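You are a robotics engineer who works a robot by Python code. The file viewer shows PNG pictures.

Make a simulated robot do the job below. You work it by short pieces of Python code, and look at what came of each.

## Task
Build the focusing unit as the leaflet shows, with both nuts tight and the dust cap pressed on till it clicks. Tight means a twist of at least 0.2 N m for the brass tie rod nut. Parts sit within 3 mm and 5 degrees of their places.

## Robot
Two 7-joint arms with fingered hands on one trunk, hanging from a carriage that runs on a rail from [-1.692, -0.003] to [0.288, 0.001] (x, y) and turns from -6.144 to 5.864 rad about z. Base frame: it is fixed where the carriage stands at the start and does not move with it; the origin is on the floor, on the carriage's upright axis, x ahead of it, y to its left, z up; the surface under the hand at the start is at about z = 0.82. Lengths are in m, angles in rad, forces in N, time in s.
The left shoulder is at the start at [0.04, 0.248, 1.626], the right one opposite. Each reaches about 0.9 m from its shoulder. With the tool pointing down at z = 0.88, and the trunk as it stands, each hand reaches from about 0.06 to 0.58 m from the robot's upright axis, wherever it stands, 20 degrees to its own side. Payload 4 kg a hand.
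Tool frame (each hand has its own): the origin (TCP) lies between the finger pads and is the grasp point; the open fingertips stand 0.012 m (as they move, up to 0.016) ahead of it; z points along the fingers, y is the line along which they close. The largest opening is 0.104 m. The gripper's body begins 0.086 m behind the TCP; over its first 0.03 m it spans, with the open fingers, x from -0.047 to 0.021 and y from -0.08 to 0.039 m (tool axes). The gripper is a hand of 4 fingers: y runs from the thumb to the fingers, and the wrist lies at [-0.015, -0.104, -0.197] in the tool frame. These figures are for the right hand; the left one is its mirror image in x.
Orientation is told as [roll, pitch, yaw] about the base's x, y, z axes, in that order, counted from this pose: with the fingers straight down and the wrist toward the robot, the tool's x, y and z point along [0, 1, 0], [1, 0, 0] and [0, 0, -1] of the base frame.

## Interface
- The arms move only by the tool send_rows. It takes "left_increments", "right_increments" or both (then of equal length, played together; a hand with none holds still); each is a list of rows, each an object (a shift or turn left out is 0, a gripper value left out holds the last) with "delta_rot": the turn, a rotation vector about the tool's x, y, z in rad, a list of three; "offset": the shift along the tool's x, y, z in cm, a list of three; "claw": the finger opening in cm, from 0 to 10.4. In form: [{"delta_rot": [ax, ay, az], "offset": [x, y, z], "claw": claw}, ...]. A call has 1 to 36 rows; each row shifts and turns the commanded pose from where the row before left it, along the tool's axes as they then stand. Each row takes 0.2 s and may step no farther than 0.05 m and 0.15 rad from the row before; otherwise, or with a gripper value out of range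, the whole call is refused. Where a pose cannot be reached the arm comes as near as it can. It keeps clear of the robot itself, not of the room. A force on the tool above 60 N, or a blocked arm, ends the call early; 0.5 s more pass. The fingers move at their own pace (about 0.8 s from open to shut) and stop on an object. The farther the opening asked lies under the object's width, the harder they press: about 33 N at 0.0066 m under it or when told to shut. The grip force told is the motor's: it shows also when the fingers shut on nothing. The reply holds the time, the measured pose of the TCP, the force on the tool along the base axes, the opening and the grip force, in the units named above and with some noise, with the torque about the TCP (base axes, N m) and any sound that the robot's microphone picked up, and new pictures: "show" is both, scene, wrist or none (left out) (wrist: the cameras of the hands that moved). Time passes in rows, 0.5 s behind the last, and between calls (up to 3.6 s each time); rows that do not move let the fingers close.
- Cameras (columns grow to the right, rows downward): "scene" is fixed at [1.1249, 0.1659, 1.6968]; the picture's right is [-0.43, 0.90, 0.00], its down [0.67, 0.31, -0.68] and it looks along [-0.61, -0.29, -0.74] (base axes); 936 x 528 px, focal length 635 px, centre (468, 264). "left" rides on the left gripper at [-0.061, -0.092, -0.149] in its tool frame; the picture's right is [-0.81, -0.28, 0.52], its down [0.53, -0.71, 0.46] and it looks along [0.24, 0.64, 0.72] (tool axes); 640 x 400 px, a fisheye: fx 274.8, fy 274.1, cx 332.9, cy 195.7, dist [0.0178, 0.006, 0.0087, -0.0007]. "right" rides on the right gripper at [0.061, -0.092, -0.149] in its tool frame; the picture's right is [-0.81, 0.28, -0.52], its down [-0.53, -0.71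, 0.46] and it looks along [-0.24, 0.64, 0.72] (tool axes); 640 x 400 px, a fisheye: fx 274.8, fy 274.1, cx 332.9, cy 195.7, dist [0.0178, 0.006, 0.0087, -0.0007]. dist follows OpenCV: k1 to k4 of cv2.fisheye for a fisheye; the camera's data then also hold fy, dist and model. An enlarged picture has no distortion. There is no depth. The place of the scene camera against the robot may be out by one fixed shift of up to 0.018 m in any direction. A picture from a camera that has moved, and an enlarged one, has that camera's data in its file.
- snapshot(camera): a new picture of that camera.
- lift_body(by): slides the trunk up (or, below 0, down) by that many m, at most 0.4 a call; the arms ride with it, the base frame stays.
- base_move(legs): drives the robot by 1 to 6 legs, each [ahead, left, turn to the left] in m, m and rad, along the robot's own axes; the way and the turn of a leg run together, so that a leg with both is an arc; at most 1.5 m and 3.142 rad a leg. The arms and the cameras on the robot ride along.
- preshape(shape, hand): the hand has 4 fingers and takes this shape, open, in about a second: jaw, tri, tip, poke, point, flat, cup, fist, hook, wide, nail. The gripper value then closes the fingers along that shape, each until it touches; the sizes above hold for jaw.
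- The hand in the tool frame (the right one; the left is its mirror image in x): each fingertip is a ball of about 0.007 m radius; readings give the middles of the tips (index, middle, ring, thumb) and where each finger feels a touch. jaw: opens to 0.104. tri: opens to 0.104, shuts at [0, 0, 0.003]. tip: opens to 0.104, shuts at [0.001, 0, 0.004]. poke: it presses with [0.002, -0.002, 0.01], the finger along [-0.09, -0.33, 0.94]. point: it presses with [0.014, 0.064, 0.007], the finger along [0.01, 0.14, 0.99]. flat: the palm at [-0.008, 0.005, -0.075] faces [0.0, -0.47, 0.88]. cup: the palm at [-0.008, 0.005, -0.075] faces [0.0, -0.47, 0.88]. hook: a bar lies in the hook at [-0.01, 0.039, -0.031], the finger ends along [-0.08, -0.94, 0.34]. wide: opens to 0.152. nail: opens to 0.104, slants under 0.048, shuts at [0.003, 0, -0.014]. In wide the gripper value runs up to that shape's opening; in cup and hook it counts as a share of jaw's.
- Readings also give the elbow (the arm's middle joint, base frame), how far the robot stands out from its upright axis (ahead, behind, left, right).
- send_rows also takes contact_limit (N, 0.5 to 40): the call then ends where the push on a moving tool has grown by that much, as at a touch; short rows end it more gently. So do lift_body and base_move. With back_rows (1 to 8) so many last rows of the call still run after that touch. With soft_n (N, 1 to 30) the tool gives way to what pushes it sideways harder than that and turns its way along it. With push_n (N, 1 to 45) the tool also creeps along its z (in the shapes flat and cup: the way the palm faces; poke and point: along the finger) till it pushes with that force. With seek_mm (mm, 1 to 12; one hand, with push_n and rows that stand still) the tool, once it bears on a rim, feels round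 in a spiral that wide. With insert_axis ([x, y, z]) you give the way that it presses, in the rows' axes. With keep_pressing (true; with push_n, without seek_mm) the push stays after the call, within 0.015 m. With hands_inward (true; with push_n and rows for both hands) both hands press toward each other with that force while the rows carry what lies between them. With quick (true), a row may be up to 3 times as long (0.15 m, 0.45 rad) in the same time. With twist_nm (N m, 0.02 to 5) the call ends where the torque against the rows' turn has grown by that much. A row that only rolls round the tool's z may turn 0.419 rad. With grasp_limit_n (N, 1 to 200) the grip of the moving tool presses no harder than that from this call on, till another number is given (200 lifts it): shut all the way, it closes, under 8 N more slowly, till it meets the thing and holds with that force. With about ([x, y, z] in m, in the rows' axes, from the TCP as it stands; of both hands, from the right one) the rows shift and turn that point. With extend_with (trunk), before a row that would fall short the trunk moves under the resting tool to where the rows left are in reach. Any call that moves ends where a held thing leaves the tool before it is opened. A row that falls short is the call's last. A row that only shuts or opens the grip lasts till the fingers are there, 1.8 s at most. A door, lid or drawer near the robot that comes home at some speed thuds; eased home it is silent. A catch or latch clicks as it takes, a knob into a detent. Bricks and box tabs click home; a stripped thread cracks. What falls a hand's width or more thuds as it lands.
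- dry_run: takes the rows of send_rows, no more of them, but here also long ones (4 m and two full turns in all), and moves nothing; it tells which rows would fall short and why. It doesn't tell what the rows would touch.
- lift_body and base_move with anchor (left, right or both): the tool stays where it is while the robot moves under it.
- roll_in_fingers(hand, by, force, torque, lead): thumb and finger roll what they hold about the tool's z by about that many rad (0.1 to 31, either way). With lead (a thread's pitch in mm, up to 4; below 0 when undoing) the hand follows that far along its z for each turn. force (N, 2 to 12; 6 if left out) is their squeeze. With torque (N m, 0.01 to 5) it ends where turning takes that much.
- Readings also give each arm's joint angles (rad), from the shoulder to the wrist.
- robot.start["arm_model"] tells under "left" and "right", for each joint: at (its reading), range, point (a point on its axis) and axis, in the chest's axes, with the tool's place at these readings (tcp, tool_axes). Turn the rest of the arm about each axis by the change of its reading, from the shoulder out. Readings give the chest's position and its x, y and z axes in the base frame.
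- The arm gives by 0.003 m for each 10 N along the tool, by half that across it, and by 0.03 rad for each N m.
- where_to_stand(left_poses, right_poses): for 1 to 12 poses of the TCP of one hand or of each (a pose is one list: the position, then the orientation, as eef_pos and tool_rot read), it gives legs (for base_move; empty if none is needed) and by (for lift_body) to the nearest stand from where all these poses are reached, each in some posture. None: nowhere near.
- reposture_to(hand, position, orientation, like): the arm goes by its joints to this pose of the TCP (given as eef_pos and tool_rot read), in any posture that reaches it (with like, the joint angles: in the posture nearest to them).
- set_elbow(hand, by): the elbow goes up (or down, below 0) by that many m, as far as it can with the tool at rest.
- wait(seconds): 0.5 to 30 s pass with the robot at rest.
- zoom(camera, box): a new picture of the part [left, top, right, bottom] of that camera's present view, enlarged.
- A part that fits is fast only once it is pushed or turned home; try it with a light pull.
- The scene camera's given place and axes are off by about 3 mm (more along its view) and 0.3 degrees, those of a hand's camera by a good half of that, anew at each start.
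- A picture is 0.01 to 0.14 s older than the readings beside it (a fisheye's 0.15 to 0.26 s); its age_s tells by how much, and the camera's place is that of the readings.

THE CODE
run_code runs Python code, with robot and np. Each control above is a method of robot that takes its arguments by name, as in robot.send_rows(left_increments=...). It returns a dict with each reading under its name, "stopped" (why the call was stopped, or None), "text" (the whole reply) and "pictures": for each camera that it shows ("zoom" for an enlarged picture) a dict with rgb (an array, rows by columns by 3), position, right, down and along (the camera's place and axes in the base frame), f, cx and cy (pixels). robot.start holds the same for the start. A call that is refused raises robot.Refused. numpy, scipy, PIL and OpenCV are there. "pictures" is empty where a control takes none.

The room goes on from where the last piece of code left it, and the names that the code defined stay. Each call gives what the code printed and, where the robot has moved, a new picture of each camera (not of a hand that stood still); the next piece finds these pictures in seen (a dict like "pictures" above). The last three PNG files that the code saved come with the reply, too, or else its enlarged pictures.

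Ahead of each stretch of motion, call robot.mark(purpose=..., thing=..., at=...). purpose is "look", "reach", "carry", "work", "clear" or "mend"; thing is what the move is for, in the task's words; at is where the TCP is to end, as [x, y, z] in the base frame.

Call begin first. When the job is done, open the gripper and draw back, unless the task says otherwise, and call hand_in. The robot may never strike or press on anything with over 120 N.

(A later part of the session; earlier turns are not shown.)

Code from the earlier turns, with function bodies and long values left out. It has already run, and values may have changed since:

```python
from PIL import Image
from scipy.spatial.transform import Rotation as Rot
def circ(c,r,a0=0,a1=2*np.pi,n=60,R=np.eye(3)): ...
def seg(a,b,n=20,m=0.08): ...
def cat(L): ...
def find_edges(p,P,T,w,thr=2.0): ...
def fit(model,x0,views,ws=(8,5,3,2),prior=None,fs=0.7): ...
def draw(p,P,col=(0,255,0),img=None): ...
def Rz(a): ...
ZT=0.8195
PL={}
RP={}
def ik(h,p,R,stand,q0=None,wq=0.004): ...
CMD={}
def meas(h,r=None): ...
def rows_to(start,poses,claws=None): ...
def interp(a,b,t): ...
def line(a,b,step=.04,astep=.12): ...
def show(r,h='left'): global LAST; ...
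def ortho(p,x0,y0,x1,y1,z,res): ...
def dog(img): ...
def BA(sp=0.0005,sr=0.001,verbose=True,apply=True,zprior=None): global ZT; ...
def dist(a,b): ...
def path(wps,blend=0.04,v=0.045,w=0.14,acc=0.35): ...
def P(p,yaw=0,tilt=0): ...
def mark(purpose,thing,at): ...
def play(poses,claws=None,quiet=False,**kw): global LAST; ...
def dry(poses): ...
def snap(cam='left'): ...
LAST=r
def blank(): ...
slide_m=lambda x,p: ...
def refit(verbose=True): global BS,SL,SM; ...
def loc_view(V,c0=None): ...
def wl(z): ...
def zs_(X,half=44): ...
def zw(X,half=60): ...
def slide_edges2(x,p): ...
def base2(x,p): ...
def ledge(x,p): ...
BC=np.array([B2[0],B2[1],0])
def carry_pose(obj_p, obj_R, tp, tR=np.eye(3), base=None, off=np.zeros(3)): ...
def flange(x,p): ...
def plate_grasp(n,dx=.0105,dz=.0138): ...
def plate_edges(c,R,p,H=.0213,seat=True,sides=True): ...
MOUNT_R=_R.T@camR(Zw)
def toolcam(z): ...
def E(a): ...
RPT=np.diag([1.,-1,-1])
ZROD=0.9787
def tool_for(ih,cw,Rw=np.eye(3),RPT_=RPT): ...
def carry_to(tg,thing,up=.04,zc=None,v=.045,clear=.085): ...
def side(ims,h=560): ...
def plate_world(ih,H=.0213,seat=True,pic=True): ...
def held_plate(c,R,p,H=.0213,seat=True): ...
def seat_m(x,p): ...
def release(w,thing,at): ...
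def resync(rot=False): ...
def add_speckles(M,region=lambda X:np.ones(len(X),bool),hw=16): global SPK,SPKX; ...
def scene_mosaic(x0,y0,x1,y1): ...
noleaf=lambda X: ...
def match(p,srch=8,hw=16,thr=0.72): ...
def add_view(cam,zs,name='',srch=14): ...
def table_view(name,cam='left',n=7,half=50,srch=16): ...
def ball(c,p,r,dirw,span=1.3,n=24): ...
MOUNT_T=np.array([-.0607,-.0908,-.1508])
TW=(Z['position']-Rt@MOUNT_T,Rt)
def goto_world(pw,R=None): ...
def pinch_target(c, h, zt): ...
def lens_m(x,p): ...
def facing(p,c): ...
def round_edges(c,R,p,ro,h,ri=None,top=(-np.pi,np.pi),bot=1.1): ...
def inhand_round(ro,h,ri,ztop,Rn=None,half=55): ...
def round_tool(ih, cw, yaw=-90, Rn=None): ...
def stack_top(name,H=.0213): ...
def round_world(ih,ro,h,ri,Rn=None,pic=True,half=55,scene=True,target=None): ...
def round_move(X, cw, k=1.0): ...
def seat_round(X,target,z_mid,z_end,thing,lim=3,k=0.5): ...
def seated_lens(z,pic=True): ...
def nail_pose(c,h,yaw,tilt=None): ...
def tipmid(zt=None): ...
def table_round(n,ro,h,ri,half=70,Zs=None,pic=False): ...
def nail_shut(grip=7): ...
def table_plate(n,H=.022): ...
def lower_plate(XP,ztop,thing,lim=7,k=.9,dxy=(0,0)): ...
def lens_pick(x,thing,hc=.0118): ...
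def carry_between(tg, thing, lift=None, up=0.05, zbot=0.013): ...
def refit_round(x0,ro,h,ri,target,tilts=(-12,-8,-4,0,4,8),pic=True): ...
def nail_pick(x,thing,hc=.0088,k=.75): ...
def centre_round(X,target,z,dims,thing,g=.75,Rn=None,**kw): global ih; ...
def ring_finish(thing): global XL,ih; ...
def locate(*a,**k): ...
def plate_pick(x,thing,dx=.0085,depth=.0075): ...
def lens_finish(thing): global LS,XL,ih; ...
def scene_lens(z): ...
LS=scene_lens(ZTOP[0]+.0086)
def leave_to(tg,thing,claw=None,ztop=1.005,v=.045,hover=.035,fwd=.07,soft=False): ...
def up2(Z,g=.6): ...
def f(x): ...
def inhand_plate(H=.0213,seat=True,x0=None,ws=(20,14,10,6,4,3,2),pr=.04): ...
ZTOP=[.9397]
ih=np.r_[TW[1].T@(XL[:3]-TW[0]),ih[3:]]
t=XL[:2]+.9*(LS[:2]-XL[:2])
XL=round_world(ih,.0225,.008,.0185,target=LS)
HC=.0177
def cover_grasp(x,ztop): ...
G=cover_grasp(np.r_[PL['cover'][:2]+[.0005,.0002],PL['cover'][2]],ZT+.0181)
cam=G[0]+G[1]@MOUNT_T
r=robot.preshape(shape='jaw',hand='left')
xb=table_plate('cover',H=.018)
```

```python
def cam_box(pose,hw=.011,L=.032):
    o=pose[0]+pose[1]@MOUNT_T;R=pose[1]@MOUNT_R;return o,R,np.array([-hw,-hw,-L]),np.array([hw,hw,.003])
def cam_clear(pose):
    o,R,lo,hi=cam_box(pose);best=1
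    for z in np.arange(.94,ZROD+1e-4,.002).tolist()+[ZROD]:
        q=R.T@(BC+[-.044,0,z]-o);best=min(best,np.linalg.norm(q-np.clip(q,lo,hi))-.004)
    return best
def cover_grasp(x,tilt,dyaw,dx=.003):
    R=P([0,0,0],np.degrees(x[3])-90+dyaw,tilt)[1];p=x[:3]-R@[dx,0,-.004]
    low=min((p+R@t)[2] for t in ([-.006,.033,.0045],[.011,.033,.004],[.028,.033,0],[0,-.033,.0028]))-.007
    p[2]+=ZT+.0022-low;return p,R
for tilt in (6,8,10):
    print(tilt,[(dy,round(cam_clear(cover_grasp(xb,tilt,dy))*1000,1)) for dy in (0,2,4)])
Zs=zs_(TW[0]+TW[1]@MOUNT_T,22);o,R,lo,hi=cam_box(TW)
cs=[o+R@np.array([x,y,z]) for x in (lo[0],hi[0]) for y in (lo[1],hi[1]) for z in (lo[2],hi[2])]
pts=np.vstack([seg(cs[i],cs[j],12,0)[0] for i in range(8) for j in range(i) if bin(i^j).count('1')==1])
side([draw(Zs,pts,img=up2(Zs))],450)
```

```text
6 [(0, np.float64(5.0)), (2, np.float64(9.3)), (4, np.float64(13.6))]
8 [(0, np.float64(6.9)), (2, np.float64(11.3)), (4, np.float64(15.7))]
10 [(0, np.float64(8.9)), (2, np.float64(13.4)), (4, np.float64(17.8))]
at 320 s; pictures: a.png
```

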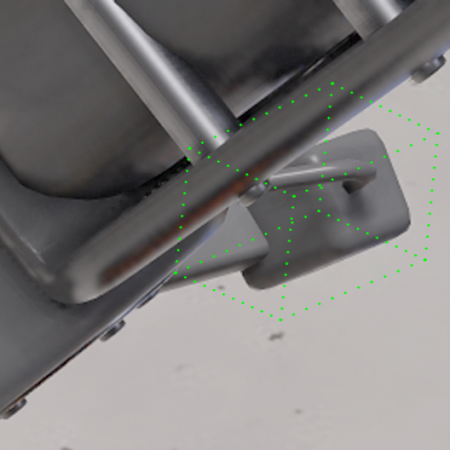

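```python
G=cover_grasp(xb,7,2.5);print(G[0],cam_clear(G))
mark('reach','cover plate',G[0]);ps=path([CMD['left'],G],v=.015);print(dry(ps))
r=play(ps,claws=[7.0]*len(ps));r=play([G],claws=[0],grasp_limit_n=32);print(r['left_fingertips'],r.get('left_touch'))
ih,im=inhand_plate(HC,seat=False,x0=[.003,0,-.0035,0,np.radians(7),0])
side([im])
```

```text
[ 0.4027 -0.2531  0.8323] 0.011411003428926383
['every row is in reach']
t 321.8 stop: None | pos [0.4006, -0.2518, 0.8344] rot [0.122, 0.002, -2.12] F [0.1, 0.0, 0.0] T [-0.01, -0.02, 0.02] w 0.0707 g 0.1
   meas-cmd mm [-2.1  1.3  2.1] mrad [ 2. -1. -5.] q [ 0.18  1.09 -1.2   1.44 -0.49  0.04  1.18]
    ["left joints allow a turn about the tool's z of: [4.538, -5.411]"]
t 323.5 stop: None | pos [0.4009, -0.2521, 0.8347] rot [0.122, 0.002, -2.121] F [0.5, -0.4, -0.4] T [0.06, -0.01, -0.04] w 0.0425 g 32.0
   meas-cmd mm [-1.8  1.   2.4] mrad [ 2. -1. -6.] q [ 0.19  1.09 -1.21  1.44 -0.49  0.03  1.18]
    ["left joints allow a turn about the tool's z of: [4.538, -5.411]"]
[[-0.0043, 0.0302, 0.0041], [0.0113, 0.031, 0.0038], [0.0287, 0.0316, 0.0001], [-0.0012, -0.0332, 0.0032]] [[-0.0046, 0.0275, 0.0043], [0.0121, 0.0278, 0.0036], [0.0265, 0.0275, 0.0002], [-0.001, -0.0288, 0.0032]]
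in hand mm [ 2.92 -0.48 -2.84] deg [-0.2   7.25  0.11] 0.17 0.99
at 323 s; pictures: scene, left, a.png
```

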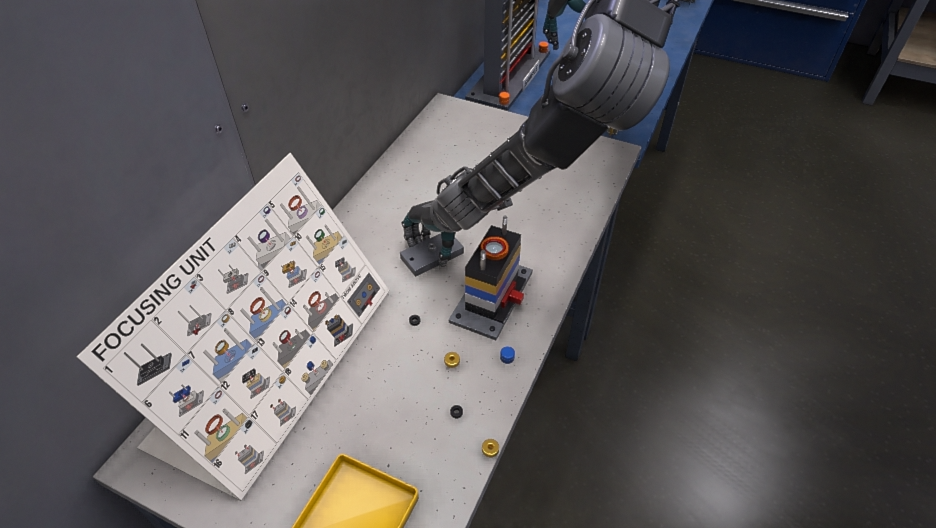

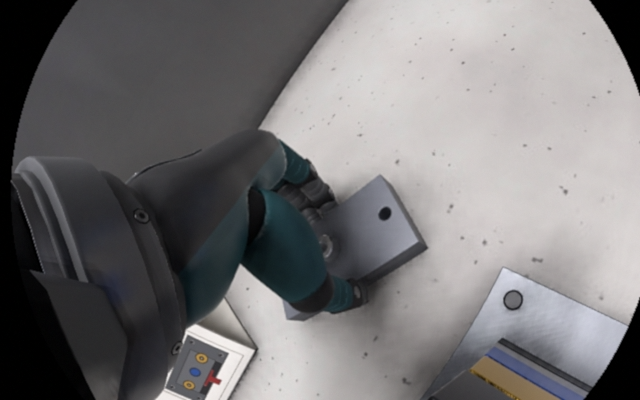

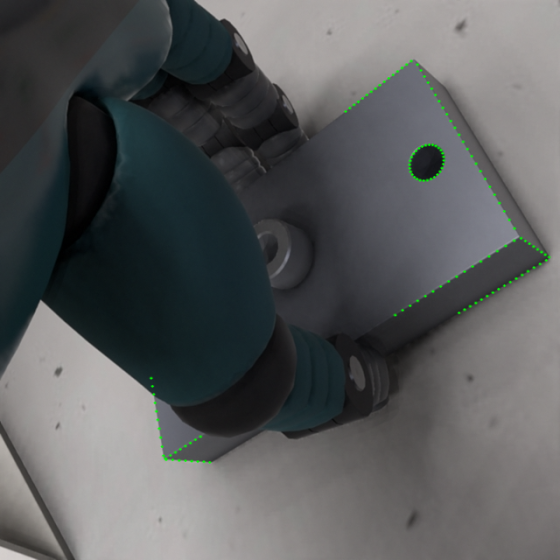

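```python
tg=tool_for(ih,BC+[0,0,ZROD+.008+HC])
r=carry_to(tg,'cover plate',up=.10,zc=tg[0][2]+.018,v=.03);print(r['left_fingertips'],r.get('left_touch'))
locate();ih,im=inhand_plate(HC,seat=False,x0=ih);XP=plate_world(ih,H=HC,seat=False)
```

```text
14 ['every row is in reach']
t 326.7 stop: None | pos [0.4459, -0.1108, 1.0026] rot [0.128, 0.004, -1.58] F [0.4, -0.5, -2.8] T [-0.03, -0.02, -0.02] w 0.0417 g 31.7
   meas-cmd mm [-1.6  0.1  1.4] mrad [ 0. -1. -7.] q [ 0.76  1.78 -2.03  2.17 -0.82 -0.46  1.96]
    ["left joints allow a turn about the tool's z of: [0.349, -1.92]"]
[[-0.0063, 0.0298, 0.0039], [0.0113, 0.031, 0.0038], [0.0269, 0.0323, 0.0004], [0.0012, -0.0346, 0.0026]] [[-0.0064, 0.0269, 0.0038], [0.0109, 0.026, 0.0034], [0.0275, 0.0271, 0.0005], [0.0, -0.0295, 0.0029]]
  loc n 289 sd 0.05 res 0.17 | tcp world-read [ 2.  -1.4 -0. ] world-cmd [ 0.4 -1.3  1.4] rot-cmd mrad [-0. -1. -6.]
in hand mm [ 0.7  -1.74 -4.66] deg [ 0.01  4.91 -0.4 ] 0.21 0.93
 wrist only [  -2.04   -0.06 1007.23] [ 0.33 -2.15 -0.89] 0.11 0.94
 both       [  -2.02    0.13 1007.48] [ 0.44 -2.2  -0.75] 0.26 0.9 tcp world-cmd [0. 0. 0.]
at 327 s; pictures: scene, left, a.png
```

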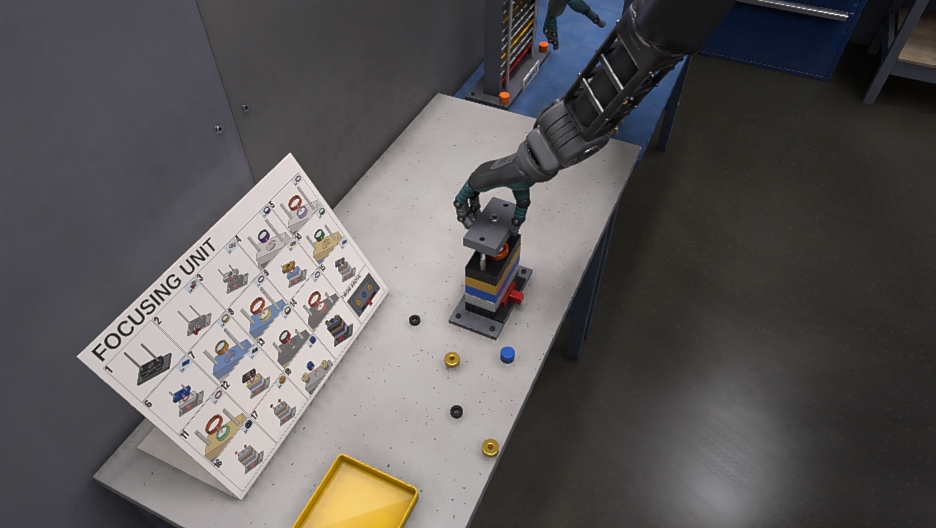

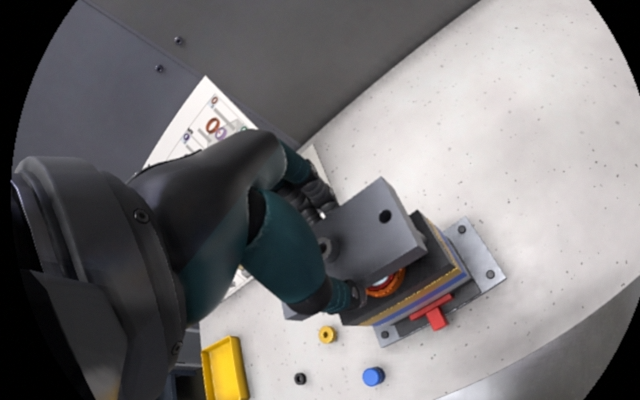

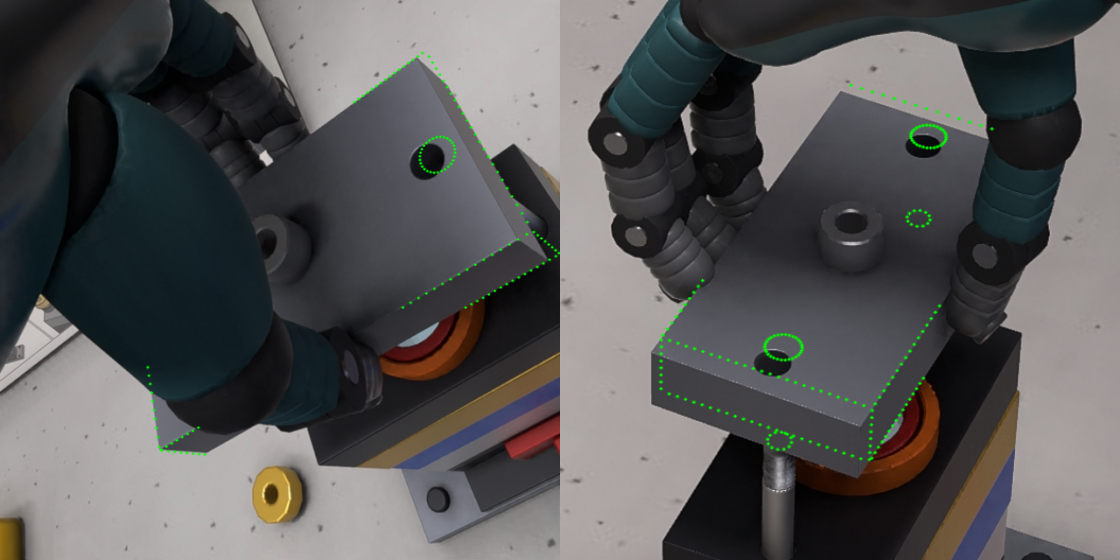

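```python
def plate_world2(ih,H,seat):
    Zw=zw(TW[0]+TW[1]@[.004,0,-.005],95);c0=TW[0]+TW[1]@ih[:3];a0=Rot.from_matrix(TW[1]@RPT@E(ih[3:])).as_euler('xyz')
    Zs=zs_(c0+[0,0,-.015]);m=lambda x,p:held_plate(x[:3],E(x[3:]),p,H,seat);best=None;rng=np.random.default_rng(0)
    for i in range(8):
        x0=np.r_[c0,a0]+(rng.normal(size=6)*np.r_[[.0007]*3,[.015]*3] if i else 0)
        x,e,f=fit(m,x0,[Zw,Zs],ws=(10,6,4,3,2),prior=[.003]*3+[.06]*3)
        n=sum(find_edges(p,*m(x,p),1.5)[2].sum() for p in (Zw,Zs))
        if best is None or n>best[0]: best=(n,x,e,f)
    n,x,e,f=best;print(' plate',((x[:3]-BC)*1000).round(2),np.degrees(x[3:]).round(2),round(e,2),round(f,2),n)
    side([draw(Zw,m(x,Zw)[0]),draw(Zs,m(x,Zs)[0])]);return x
ih=np.r_[.00292,-.00048,-.00284,np.radians([-.2,7.25,.11])]
XP=plate_world2(ih,HC,False)
```

```text
plate [   1.3    -0.7  1005.62] [-0.06 -0.63 -1.32] 0.18 0.97 205
at 327 s; pictures: a.png
```

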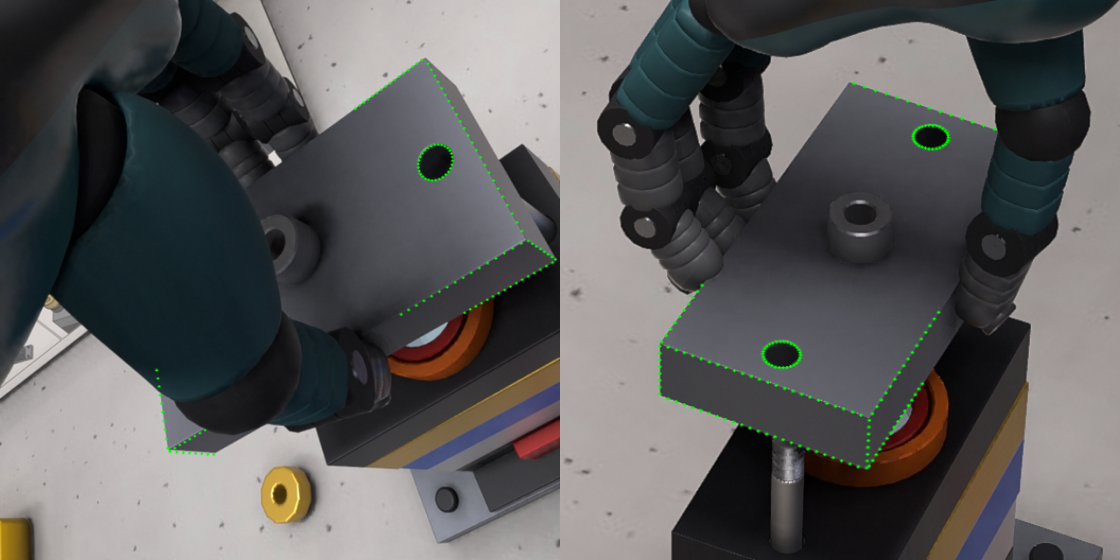

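```python
r=lower_plate(XP,ZTOP[0]+.018,'cover plate down the rods',k=.9,lim=6)
locate();XP=plate_world2(ih,HC,False)
```

```text
11 ['every row is in reach'] [ 0.4467 -0.1117  0.9527]
t 329.7 stop: stopped in row 11 (left hand): the force on the tool changed by as much as was asked; the commanded pose now lies on the row's line, as far along as the tool got | pos [0.4436, -0.1098, 0.9558] rot [0.117, 0.008, -1.558] F [0.5, -0.3, -0.1] T [-0.06, 0.01, -0.03] w 0.0371 g 32.0
   meas-cmd mm [-3.1  1.9  3.1] mrad [ 3.  1. -0.] q [ 0.74  1.62 -2.08  2.03 -0.89 -0.55  2.1 ]
    ["left joints allow a turn about the tool's z of: [0.349, -1.92]", "stopped in row 11 (left hand): the force on the tool changed by as much as was asked; the commanded pose now lies on the row's line, as far along as the tool got"]
  loc n 271 sd 0.04 res 0.19 | tcp world-read [ 2.6 -1.4 -1.2] world-cmd [-0.6  0.4 -2.7] rot-cmd mrad [2. 1. 1.]
 plate [ -0.3    0.13 957.9 ] [0.01 0.04 0.51] 0.2 0.95 219
at 330 s; pictures: scene, left, a.png
```

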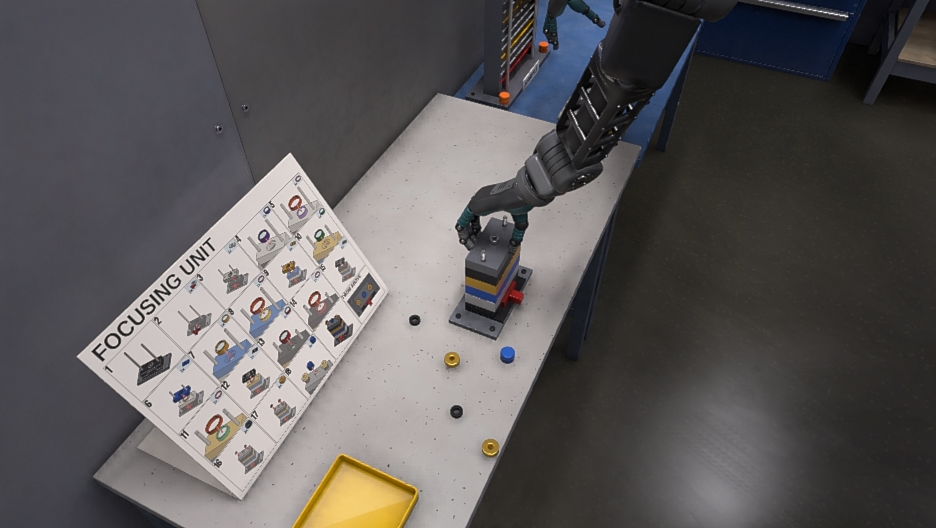

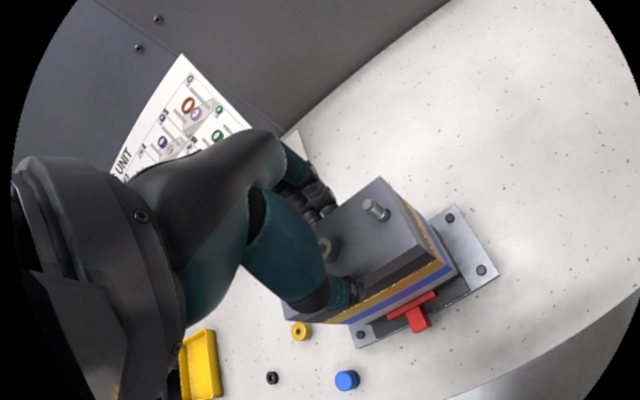

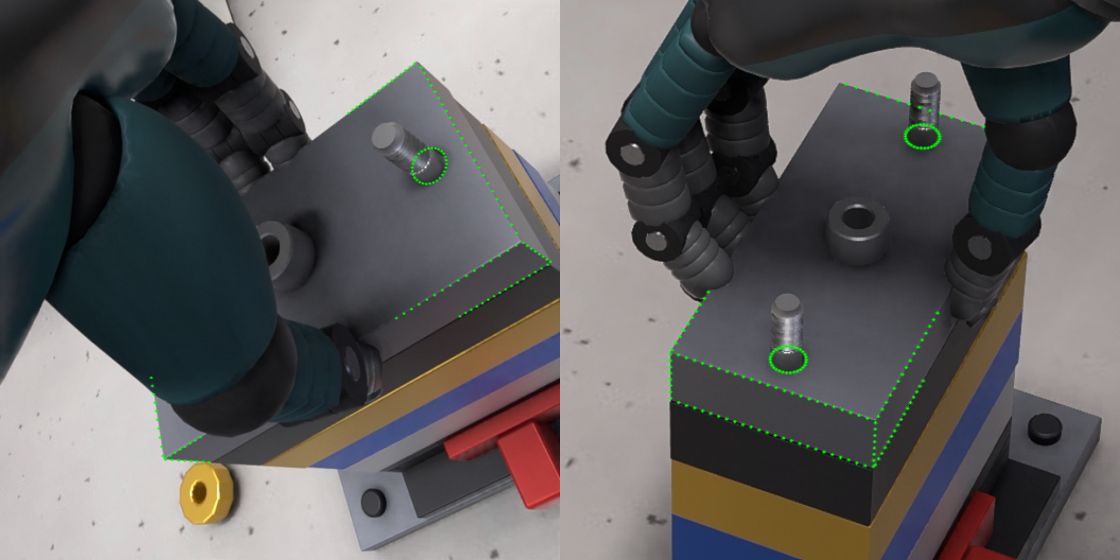

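```python
ZC=0.9579;CV=XP.copy()
def obst(q):
    d1=np.linalg.norm(q-np.clip(q,[.396,-.1385,.82],[.504,-.0823,ZC]))
    d2=min(np.linalg.norm(q-np.array([BC[0]+s*.044,BC[1],np.clip(q[2],.82,.99)]))-.004 for s in (1,-1))
    a=np.array([-.279,.82]);b=np.array([-.422,1.087]);t=np.clip((q[1:]-a)@(b-a)/((b-a)@(b-a)),0,1)
    d3=np.hypot(np.linalg.norm(q[1:]-a-t*(b-a)),max(0,.518-q[0]))
    return min(d1,d2),d3
HAND=[([-.008,.05,-.035],.011),([-.014,.035,-.075],.012),([.028,.035,-.035],.011),([.03,.025,-.08],.013),([0,-.04,-.012],.011),([-.005,-.04,-.06],.02),([.025,-.035,-.10],.024),([.015,-.06,-.14],.038),([.015,-.104,-.197],.055),([-.064,-.1,-.162],.022),([-.03,-.08,-.15],.01)]
def clearance(pose):
    D=np.array([np.array(obst(pose[0]+pose[1]@c))-r for c,r in HAND]);return (D.min(0)*1000).round(0)
stand=(-.04,-1.344,1.49)
for n,c,yaws in [('w1',RP['w1'],(10,0,-10,-110,-120,-130)),('w2',RP['w2'],(-30,-45,-60))]:
    for y in yaws:
        G=nail_pose(c[:2]+[.0005,.0002],.0088,y,tilt=0)
        q,e,el,mg=ik('left',G[0],G[1],stand,q0=LAST['left_joint angles'])
        print(n,y,clearance(G),q.round(2),round(e,4),el.round(2))
blank()
```

```text
w1 10 [28. 53.] [-0.08  0.73 -0.5   1.25  0.03 -1.13  2.06] 0.0 [0.41 0.06 1.24]
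w1 0 [17. 57.] [-0.06  0.83 -0.65  1.29  0.05 -1.03  2.07] 0.0 [0.44 0.06 1.26]
w1 -10 [ 7. 50.] [-0.04  0.91 -0.76  1.32  0.03 -0.92  2.06] 0.0 [0.45 0.06 1.27]
w1 -110 [11. 24.] [ 0.92  1.05 -2.39  1.19 -1.58 -0.47  2.95] 0.0417 [ 0.5  -0.05  1.36]
w1 -120 [29. 24.] [ 0.98  1.02 -2.52  1.17 -1.68 -0.53  2.95] 0.0496 [ 0.5  -0.06  1.36]
w1 -130 [49. 23.] [ 0.32  0.93 -1.17  0.65 -0.41  0.82  0.94] 0.0001 [ 0.47 -0.01  1.29]
w2 -30 [ 45. 172.] [-0.43  0.96 -0.33  1.02 -0.21 -0.2   1.86] 0.0 [0.45 0.13 1.3 ]
w2 -45 [ 59. 163.] [-0.43  0.92 -0.25  0.92 -0.19  0.05  1.55] 0.0 [0.44 0.13 1.29]
w2 -60 [ 84. 157.] [-0.39  1.06 -0.53  1.02 -1.57 -0.11  2.95] 0.0296 [0.47 0.12 1.32]
at 330 s; pictures: a.png
```

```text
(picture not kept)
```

```python
JAW=[([x,.045,.003],.009) for x in (-.006,.011,.028)]+[([0,-.045,.003],.009),([-.006,.06,-.035],.011),([.028,.06,-.035],.011)]
def pclear(ps,extra=()):
    out=[]
    for p in ps:
        D=np.array([np.array(obst(p[0]+p[1]@c))-r for c,r in HAND+list(extra)]);out.append(D.min(0))
    return (np.array(out)*1000).round(0).astype(int).T
def go(wps,blend,purpose,thing,at=None,claws=None,v=.045,pre=(),pad=1,extra=(),**kw):
    ps=list(pre)+path(wps,blend=blend,v=v);ps+=[ps[-1]]*pad
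    dr=dry(ps);print(len(ps),dr);cl=pclear(ps,extra);print(' clear',cl[0],cl[1].min())
    if dr!=['every row is in reach']: raise Exception('reach')
    mark(purpose,thing,ps[-1][0] if at is None else at)
    if claws is not None and not hasattr(claws,'__len__'): claws=[claws]*len(ps)
    return play(ps,claws=claws,**kw)
release(7.0,'cover plate',np.r_[CMD['left'][0][:2],1.01])
G=nail_pose(RP['w1'][:2]+[.0005,.0002],.0088,10,tilt=0);c=CMD['left'];hov=(G[0]+[0,0,.042],G[1])
wps=[c,(np.r_[c[0][:2],1.015],c[1]),(np.r_[G[0][:2]+[-.005,.005],1.005],interp(c,G,.8)[1]),(G[0]+[0,0,.11],G[1]),hov]
print(pclear(path(wps,blend=[.015,.03,.02]),JAW))
```

```text
t 331.0 stop: None | pos [0.4448, -0.1106, 0.955] rot [0.117, 0.01, -1.557] F [0.4, 0.1, -0.3] T [0.0, 0.0, -0.04] w 0.0694 g 0.1
   meas-cmd mm [-1.4  0.6  0.4] mrad [ 3. -1. -0.] q [ 0.74  1.62 -2.08  2.03 -0.9  -0.55  2.1 ]
    ["left joints allow a turn about the tool's z of: [0.349, -1.92]"]
[[  9  32  42  38  29  22  18  21  30  42  49  55  57  63  43  30  29]
 [175 189 190 179 169 160 154 149 144 140 135 129 121 106  82  68  62]]
at 331 s; pictures: scene, left
```

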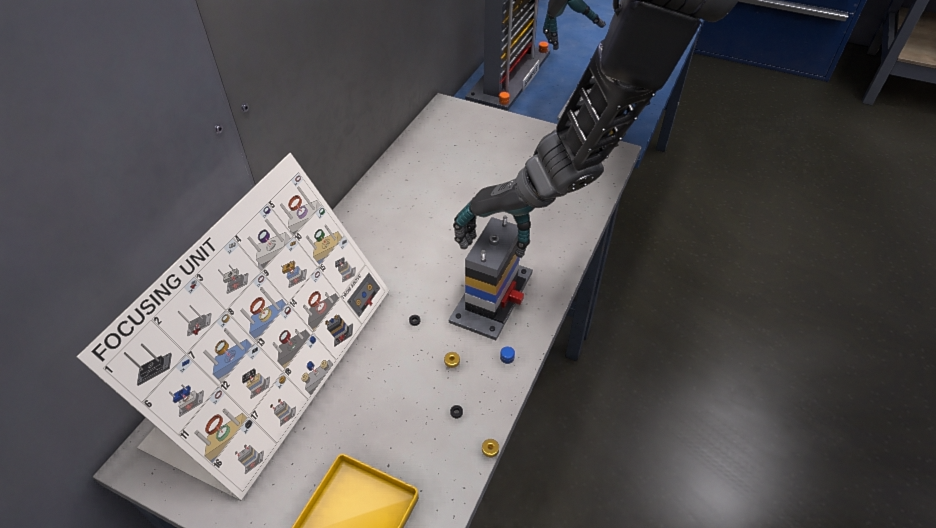

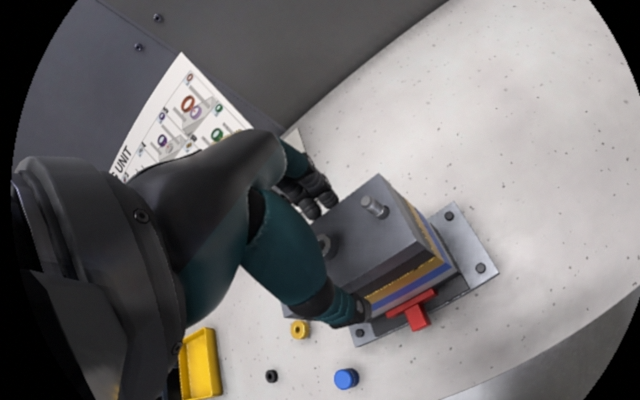

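```python
locate()
def fit_top(c,r,half=22,hs=10):
    Zw=zw(c,half);Zs=zs_(c,hs);m=lambda x,p:circ(x[:3],x[3],n=40)
    x,e,f=fit(m,np.r_[c,r],[Zw,Zs],ws=(8,5,3,2),prior=[.001]*3+[.0005]);print(((x[:3]-BC)*1000).round(2),round(x[3]*1000,2),round(e,2),round(f,2));return x,[draw(Zw,m(x,Zw)[0]),draw(Zs,m(x,Zs)[0])]
RA,i1=fit_top(BC+[-.044,0,ZROD],.003)
BO,i2=fit_top(np.r_[CV[:2],ZC+.010],.0075,30,12)
side(i1+i2,380)
c=CMD['left']
wps[0]=c
r=go(wps,[.015,.03,.02],'reach','black washer',G[0],extra=JAW);print(r['left_elbow'])
r=robot.preshape(shape='nail',hand='left');show(r)
img=np.array(Image.open('a.png'))
locate();xw=table_round('w1',.00995,.0067,.0045,half=40,pic=False)
Image.fromarray(img).save('a.png')
```

```text
loc n 273 sd 0.05 res 0.22 | tcp world-read [ 1.9  0.9 -1.6] world-cmd [ 0.5  1.6 -1.1] rot-cmd mrad [ 2. -0.  2.]
[-44.01  -0.03 978.71] 2.96 0.14 1.0
[ -0.37   0.03 968.1 ] 7.52 0.17 0.97
18 ['every row is in reach']
 clear [ 9 31 42 38 29 22 18 21 30 42 49 54 57 63 43 30 29 29] 62
t 334.9 stop: None | pos [0.5533, -0.2086, 0.8578] rot [0.002, 0.0, 0.171] F [-0.3, 1.0, -0.3] T [-0.03, 0.02, 0.05] w 0.0687 g 0.1
   meas-cmd mm [-3.7 -0.2  3.1] mrad [ 2.  0. -4.] q [ 0.74  1.09 -1.82  1.46  0.52 -1.08  2.6 ]
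    ["left joints allow a turn about the tool's z of: [1.396, -1.396]"]
[0.5041, -0.0348, 1.3547]
t 335.8 stop: None | pos [0.5544, -0.208, 0.8582] rot [0.0, 0.0, 0.171] F [0.4, 0.1, -0.2] T [-0.02, -0.04, 0.02] w 0.0984 g 0.1
  loc n 51 sd 0.13 res 0.14 | tcp world-read [ 1.4 -1.9 -2.3] world-cmd [-1.2 -1.5  1.1] rot-cmd mrad [-1. -3. -0.]
  table part w1 [0.4  0.28 0.59] h 7.51 0.36 0.9
at 336 s; pictures: scene, left, a.png
```

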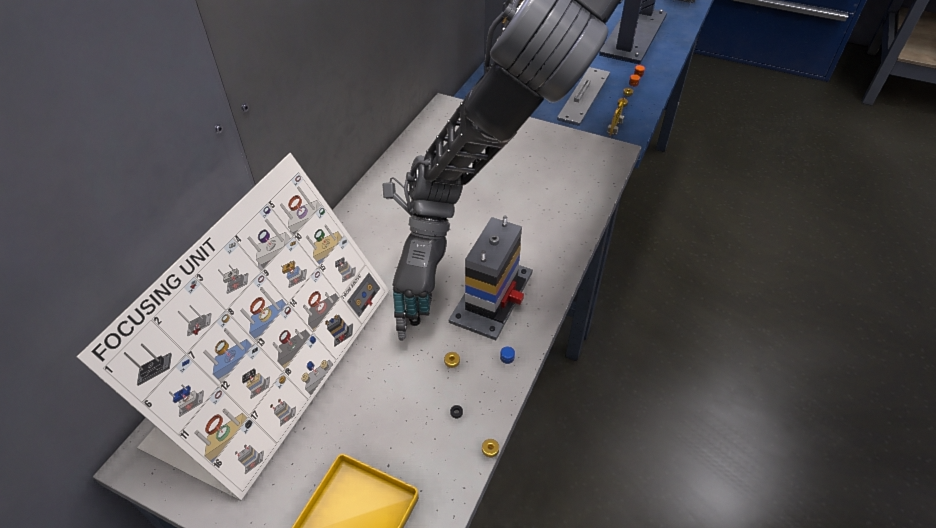

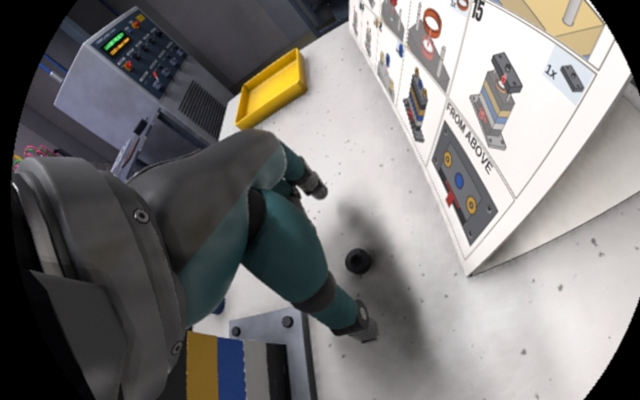

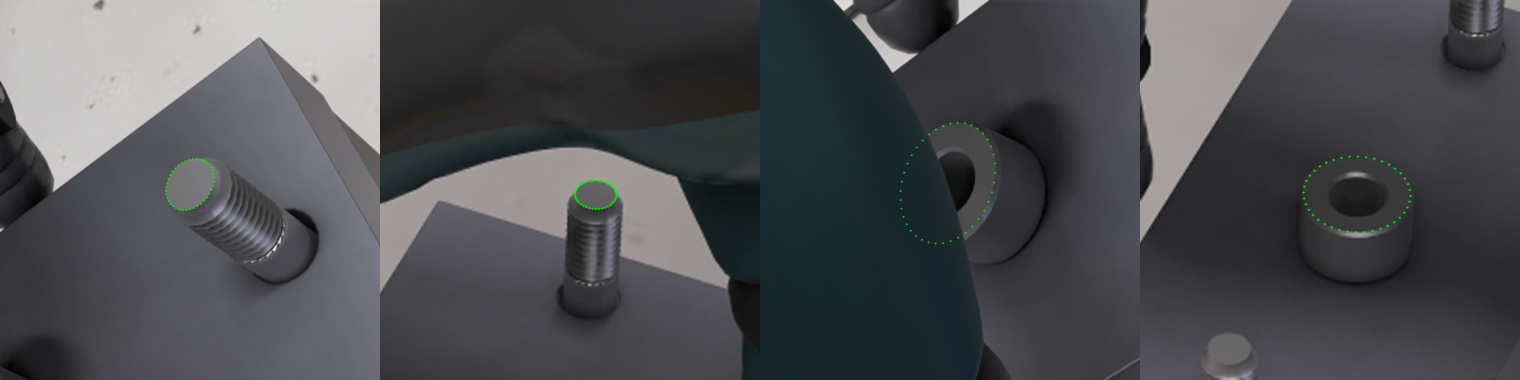

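```python
def nail_pick2(x,thing,claw,hc=.0088):
    dv=np.r_[x[:2],ZT+hc]-tipmid(-.0145);c=CMD['left']
    a=(c[0]+[dv[0],dv[1],dv[2]+.008],c[1]);b=(c[0]+dv+[0,0,-.003],c[1])
    mark('reach',thing,b[0]);ps=line(c,a,step=.005)+line(a,b,step=.002)+[b]
    r=play(ps,claws=[claw]*len(ps),contact_limit=3)
    if r['stopped']: CMD['left']=(np.r_[b[0][:2],meas('left')[0][2]-.0015],b[1])
    locate();e=(tipmid()-np.r_[x[:2],ZT])*1000;print('  tips off',e.round(1));return e
e=nail_pick2(xw,'black washer',3.0)
ex=TW[1].T@e;print(ex)
if abs(ex[0])<1.6 and abs(ex[1])<3 and e[2]<10:
    nail_shut(6);print(LAST.get('left_touch'))
ih,im=inhand_round(.00995,.007,.0045,-.013,half=35)
side([im])
```

```text
t 339.3 stop: stopped in row 15 (left hand): the force on the tool changed by as much as was asked; the commanded pose now lies on the row's line, as far along as the tool got | pos [0.5564, -0.2065, 0.8129] rot [0.0, -0.002, 0.171] F [-0.3, 0.0, 2.1] T [0.05, -0.03, 0.07] w 0.0297 g 0.2
   meas-cmd mm [-0.5  1.8  3.7] mrad [ 2.  1. -3.] q [ 0.69  0.96 -1.84  1.26  0.52 -0.99  2.63]
    ["left joints allow a turn about the tool's z of: [1.396, -1.571]", "stopped in row 15 (left hand): the force on the tool changed by as much as was asked; the commanded pose now lies on the row's line, as far along as the tool got"]
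  loc n 19 sd 0.19 res 0.15 | tcp world-read [ 1.3 -1.7 -1.7] world-cmd [ 0.8  0.1 -0.2] rot-cmd mrad [-0.  0.  0.]
  tips off [0.8 0.2 8. ]
[-0.0016  0.8187 -7.9987]
t 341.2 stop: None | pos [0.5564, -0.2068, 0.8128] rot [-0.002, -0.003, 0.173] F [0.0, 0.7, 3.9] T [-0.02, -0.07, 0.04] w 0.014 g 5.9
   meas-cmd mm [-1.3  1.4  1.6] mrad [-0. -1. -1.] q [ 0.69  0.96 -1.84  1.26  0.52 -0.99  2.63]
    ["left joints allow a turn about the tool's z of: [1.396, -1.571]"]
[[-0.0025, 0.015, -0.0135], [0.0087, -0.0044, -0.0557], [0.0249, -0.0056, -0.0637], [-0.003, -0.016, -0.0145]]
[[-0.0011, 0.0099, -0.0091], None, None, [-0.0026, -0.0101, -0.0136]]
in hand mm [ -1.47   0.02 -13.32] deg [0.9  0.34] 0.17 0.95
at 341 s; pictures: scene, left, a.png
```

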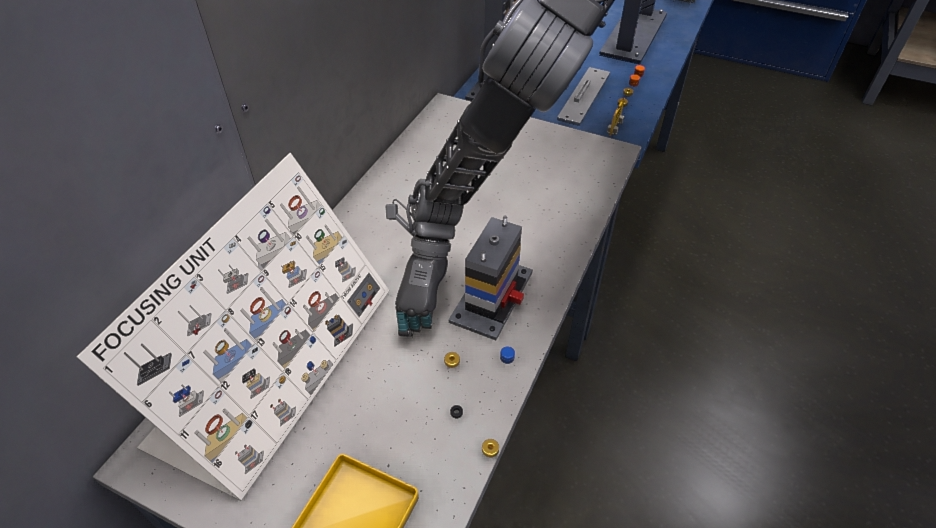

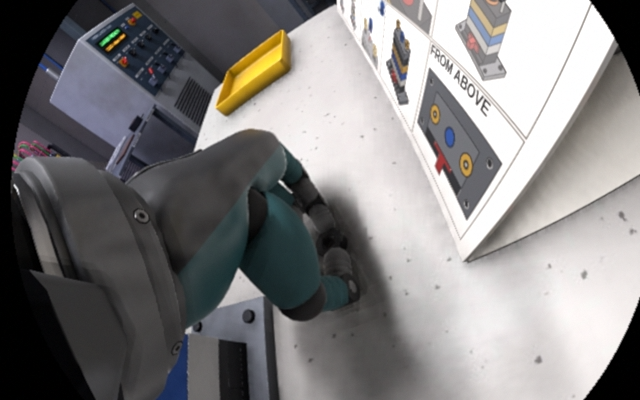

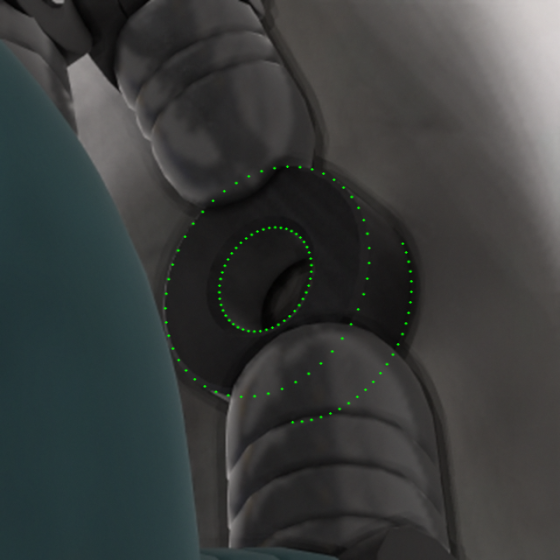

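```python
RODS={'A':BC+[-.044,0,ZROD],'B':BC+[.044,0,ZROD]}
ih[:3]+=[.0003,.0003,.0004];ih[3:]=0
tg=round_tool(ih,RODS['B']+[0,0,.007+.004],yaw=-88);c=CMD['left']
pre=[(c[0]+[0,0,.008*k],c[1]) for k in (1,2)]
wps=[pre[-1],(np.r_[c[0][:2],.92],interp(c,tg,.1)[1]),(np.r_[c[0][:2]+[-.01,.02],.995],interp(c,tg,.55)[1]),(tg[0]+[0,0,.016],tg[1]),tg]
r=go(wps,[.03,.03,.01],'carry','black washer onto the far rod',tg[0]-[0,0,.025],pre=pre,pad=2,v=.04)
locate()
def small_world(ih,ro,h,ri,target,pic=True,hw=35,hs=15):
    c0=TW[0]+TW[1]@ih[:3];nz=(TW[1]@RPT@E(ih[3:]))[:,2];a0=[-nz[1],nz[0]]
    Zw=zw(c0-[0,0,h/2],hw);Zs=zs_(c0-[0,0,h/2+.002],hs)
    for Z in (Zw,Zs): Z['rgb']=up2(Z,.55)
    def m(x,p):
        R=E([x[3],x[4],0]);a=facing(p,x)
        if p['cam']=='left': return cat([circ(x[:3],ro,a+.1,a+1.9,24,R),circ(x[:3],ro,a+3.2,a+4.6,16,R),circ(x[:3]-h*R[:,2],ro,a+.1,a+1.3,20,R),circ(x[:3],ri,n=40,R=R)])
        return cat([circ(x[:3],ro,a-.9,a+.8,24,R),circ(x[:3]-h*R[:,2],ro,a-1.0,a+.9,24,R),circ(x[:3],ri,a-1.5,a+2.5,30,R)])
    best=None;rng=np.random.default_rng(0)
    for i in range(8):
        x0=np.r_[c0,a0]+(rng.normal(size=5)*np.r_[[.0005]*3,[.03]*2] if i else 0)
        x,e,f=fit(m,x0,[Zw,Zs],ws=(10,6,4,3,2),prior=[.002]*3+[.06]*2)
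        n=sum(find_edges(p,*m(x,p),1.5,1.5)[2].sum() for p in (Zw,Zs))
        if best is None or n>best[0]: best=(n,x,e,f)
    n,x,e,f=best;t=np.r_[target[:2],0]
    print('  part',((x[:3]-t)*1000).round(2),'tilt',np.degrees(x[3:]).round(2),round(e,2),round(f,2),n,'from hand',((c0-t)*1000).round(2))
    if pic: side([draw(Zw,m(x,Zw)[0]),draw(Zs,m(x,Zs)[0])])
    return np.r_[x,0]
XL=small_world(ih,.00995,.007,.0045,RODS['B'])
```

```text
20 ['every row is in reach']
 clear [27 28 28 27 41 53 44 37 34 35 35 24 12  4  8 19 26 22 22 22] 54
t 345.3 stop: None | pos [0.4936, -0.1082, 0.978] rot [0.001, -0.001, -1.533] F [0.5, -0.3, 0.9] T [-0.02, 0.0, 0.03] w 0.0134 g 5.7
   meas-cmd mm [-1.6  1.9  1.2] mrad [-1. -1.  3.] q [ 0.96  1.79 -2.17  1.96 -1.35 -0.26  2.61]
    ["left joints allow a turn about the tool's z of: [0.0, 0.0]"]
  loc n 243 sd 0.05 res 0.16 | tcp world-read [ 2.2 -0.7 -1.7] world-cmd [ 0.6  1.1 -0.5] rot-cmd mrad [-3. -3.  4.]
  part [ -0.03   1.5  990.07] tilt [1.97 0.84] 0.22 0.95 63 from hand [  0.55   1.18 989.25]
at 345 s; pictures: scene, left, a.png
```

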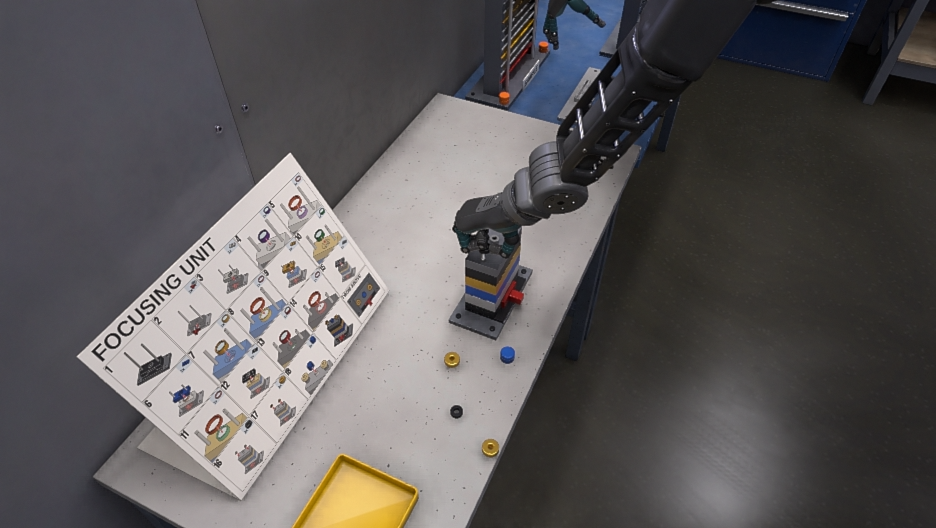

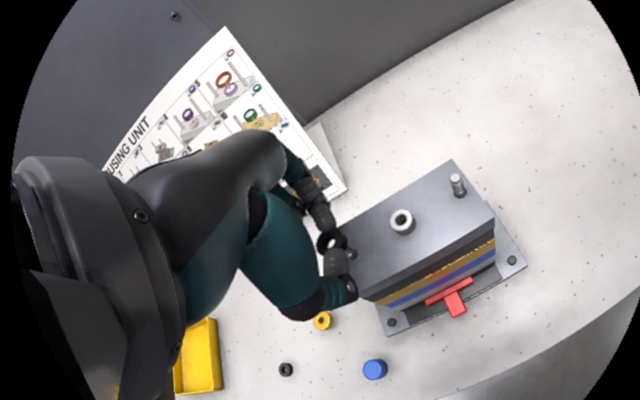

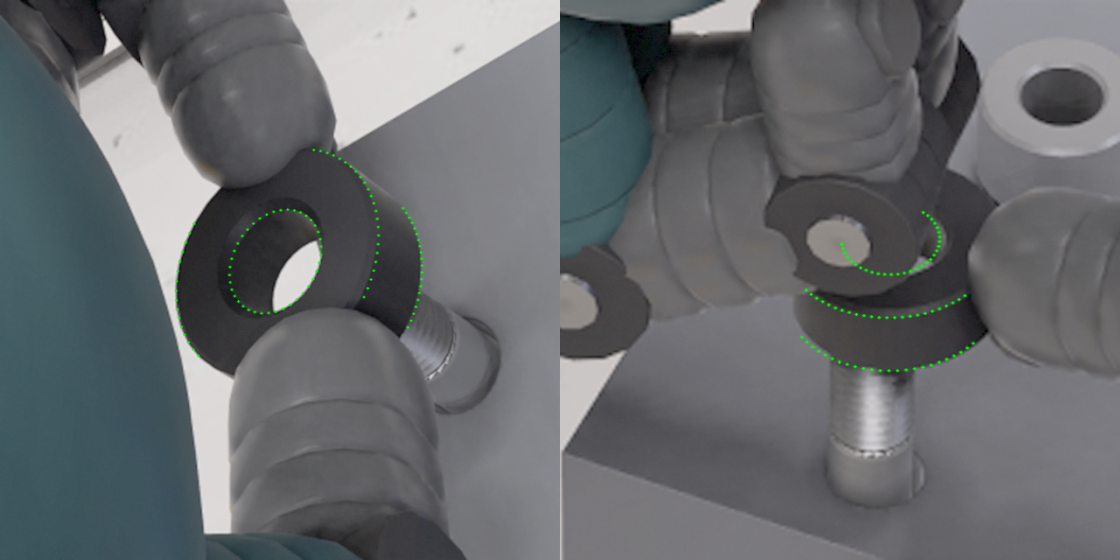

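```python
def washer_finish(rod,thing):
    global ih,XL
    ih=np.r_[TW[1].T@(XL[:3]-TW[0]),0,0,0]
    t=XL[:2]+.8*(rod[:2]-XL[:2]);a=round_move(XL,np.r_[t,ZROD+.007+.002],.3);b=(a[0]+[0,0,ZC-.0015-(ZROD+.002)],a[1])
    ps=[a,a]+line(a,b,step=.003)+[b];print(dry(ps));mark('carry',thing,b[0])
    r=play(ps,contact_limit=3)
    if r['stopped']: CMD['left']=(np.r_[b[0][:2],meas('left')[0][2]-.0015],b[1])
    print(r.get('left_touch'));locate();XL=small_world(ih,.00995,.007,.0045,rod)
washer_finish(RODS['B'],'black washer onto the far rod')
```

```text
['every row is in reach']
t 348.2 stop: stopped in row 12 (left hand): the force on the tool changed by as much as was asked; the commanded pose now lies on the row's line, as far along as the tool got | pos [0.4941, -0.1091, 0.9521] rot [0.006, -0.009, -1.541] F [-0.1, -0.1, 1.4] T [0.0, 0.03, 0.05] w 0.0137 g 6.4
   meas-cmd mm [-1.7  1.2  2.4] mrad [ 5.  1. -9.] q [ 0.93  1.68 -2.21  1.87 -1.38 -0.35  2.67]
    ["left joints allow a turn about the tool's z of: [0.0, -2.094]", "stopped in row 12 (left hand): the force on the tool changed by as much as was asked; the commanded pose now lies on the row's line, as far along as the tool got"]
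[[-0.0009, 0.0083, -0.0099], None, None, [-0.0026, -0.0099, -0.0143]]
  loc n 228 sd 0.05 res 0.18 | tcp world-read [ 1.9 -2.2 -0.6] world-cmd [ 0.2 -1.1  0.9] rot-cmd mrad [ 3.  1. -8.]
  part [ -0.05  -0.45 965.79] tilt [1.68 0.32] 0.22 0.97 69 from hand [  0.16  -0.79 965.26]
at 348 s; pictures: scene, left, a.png
```

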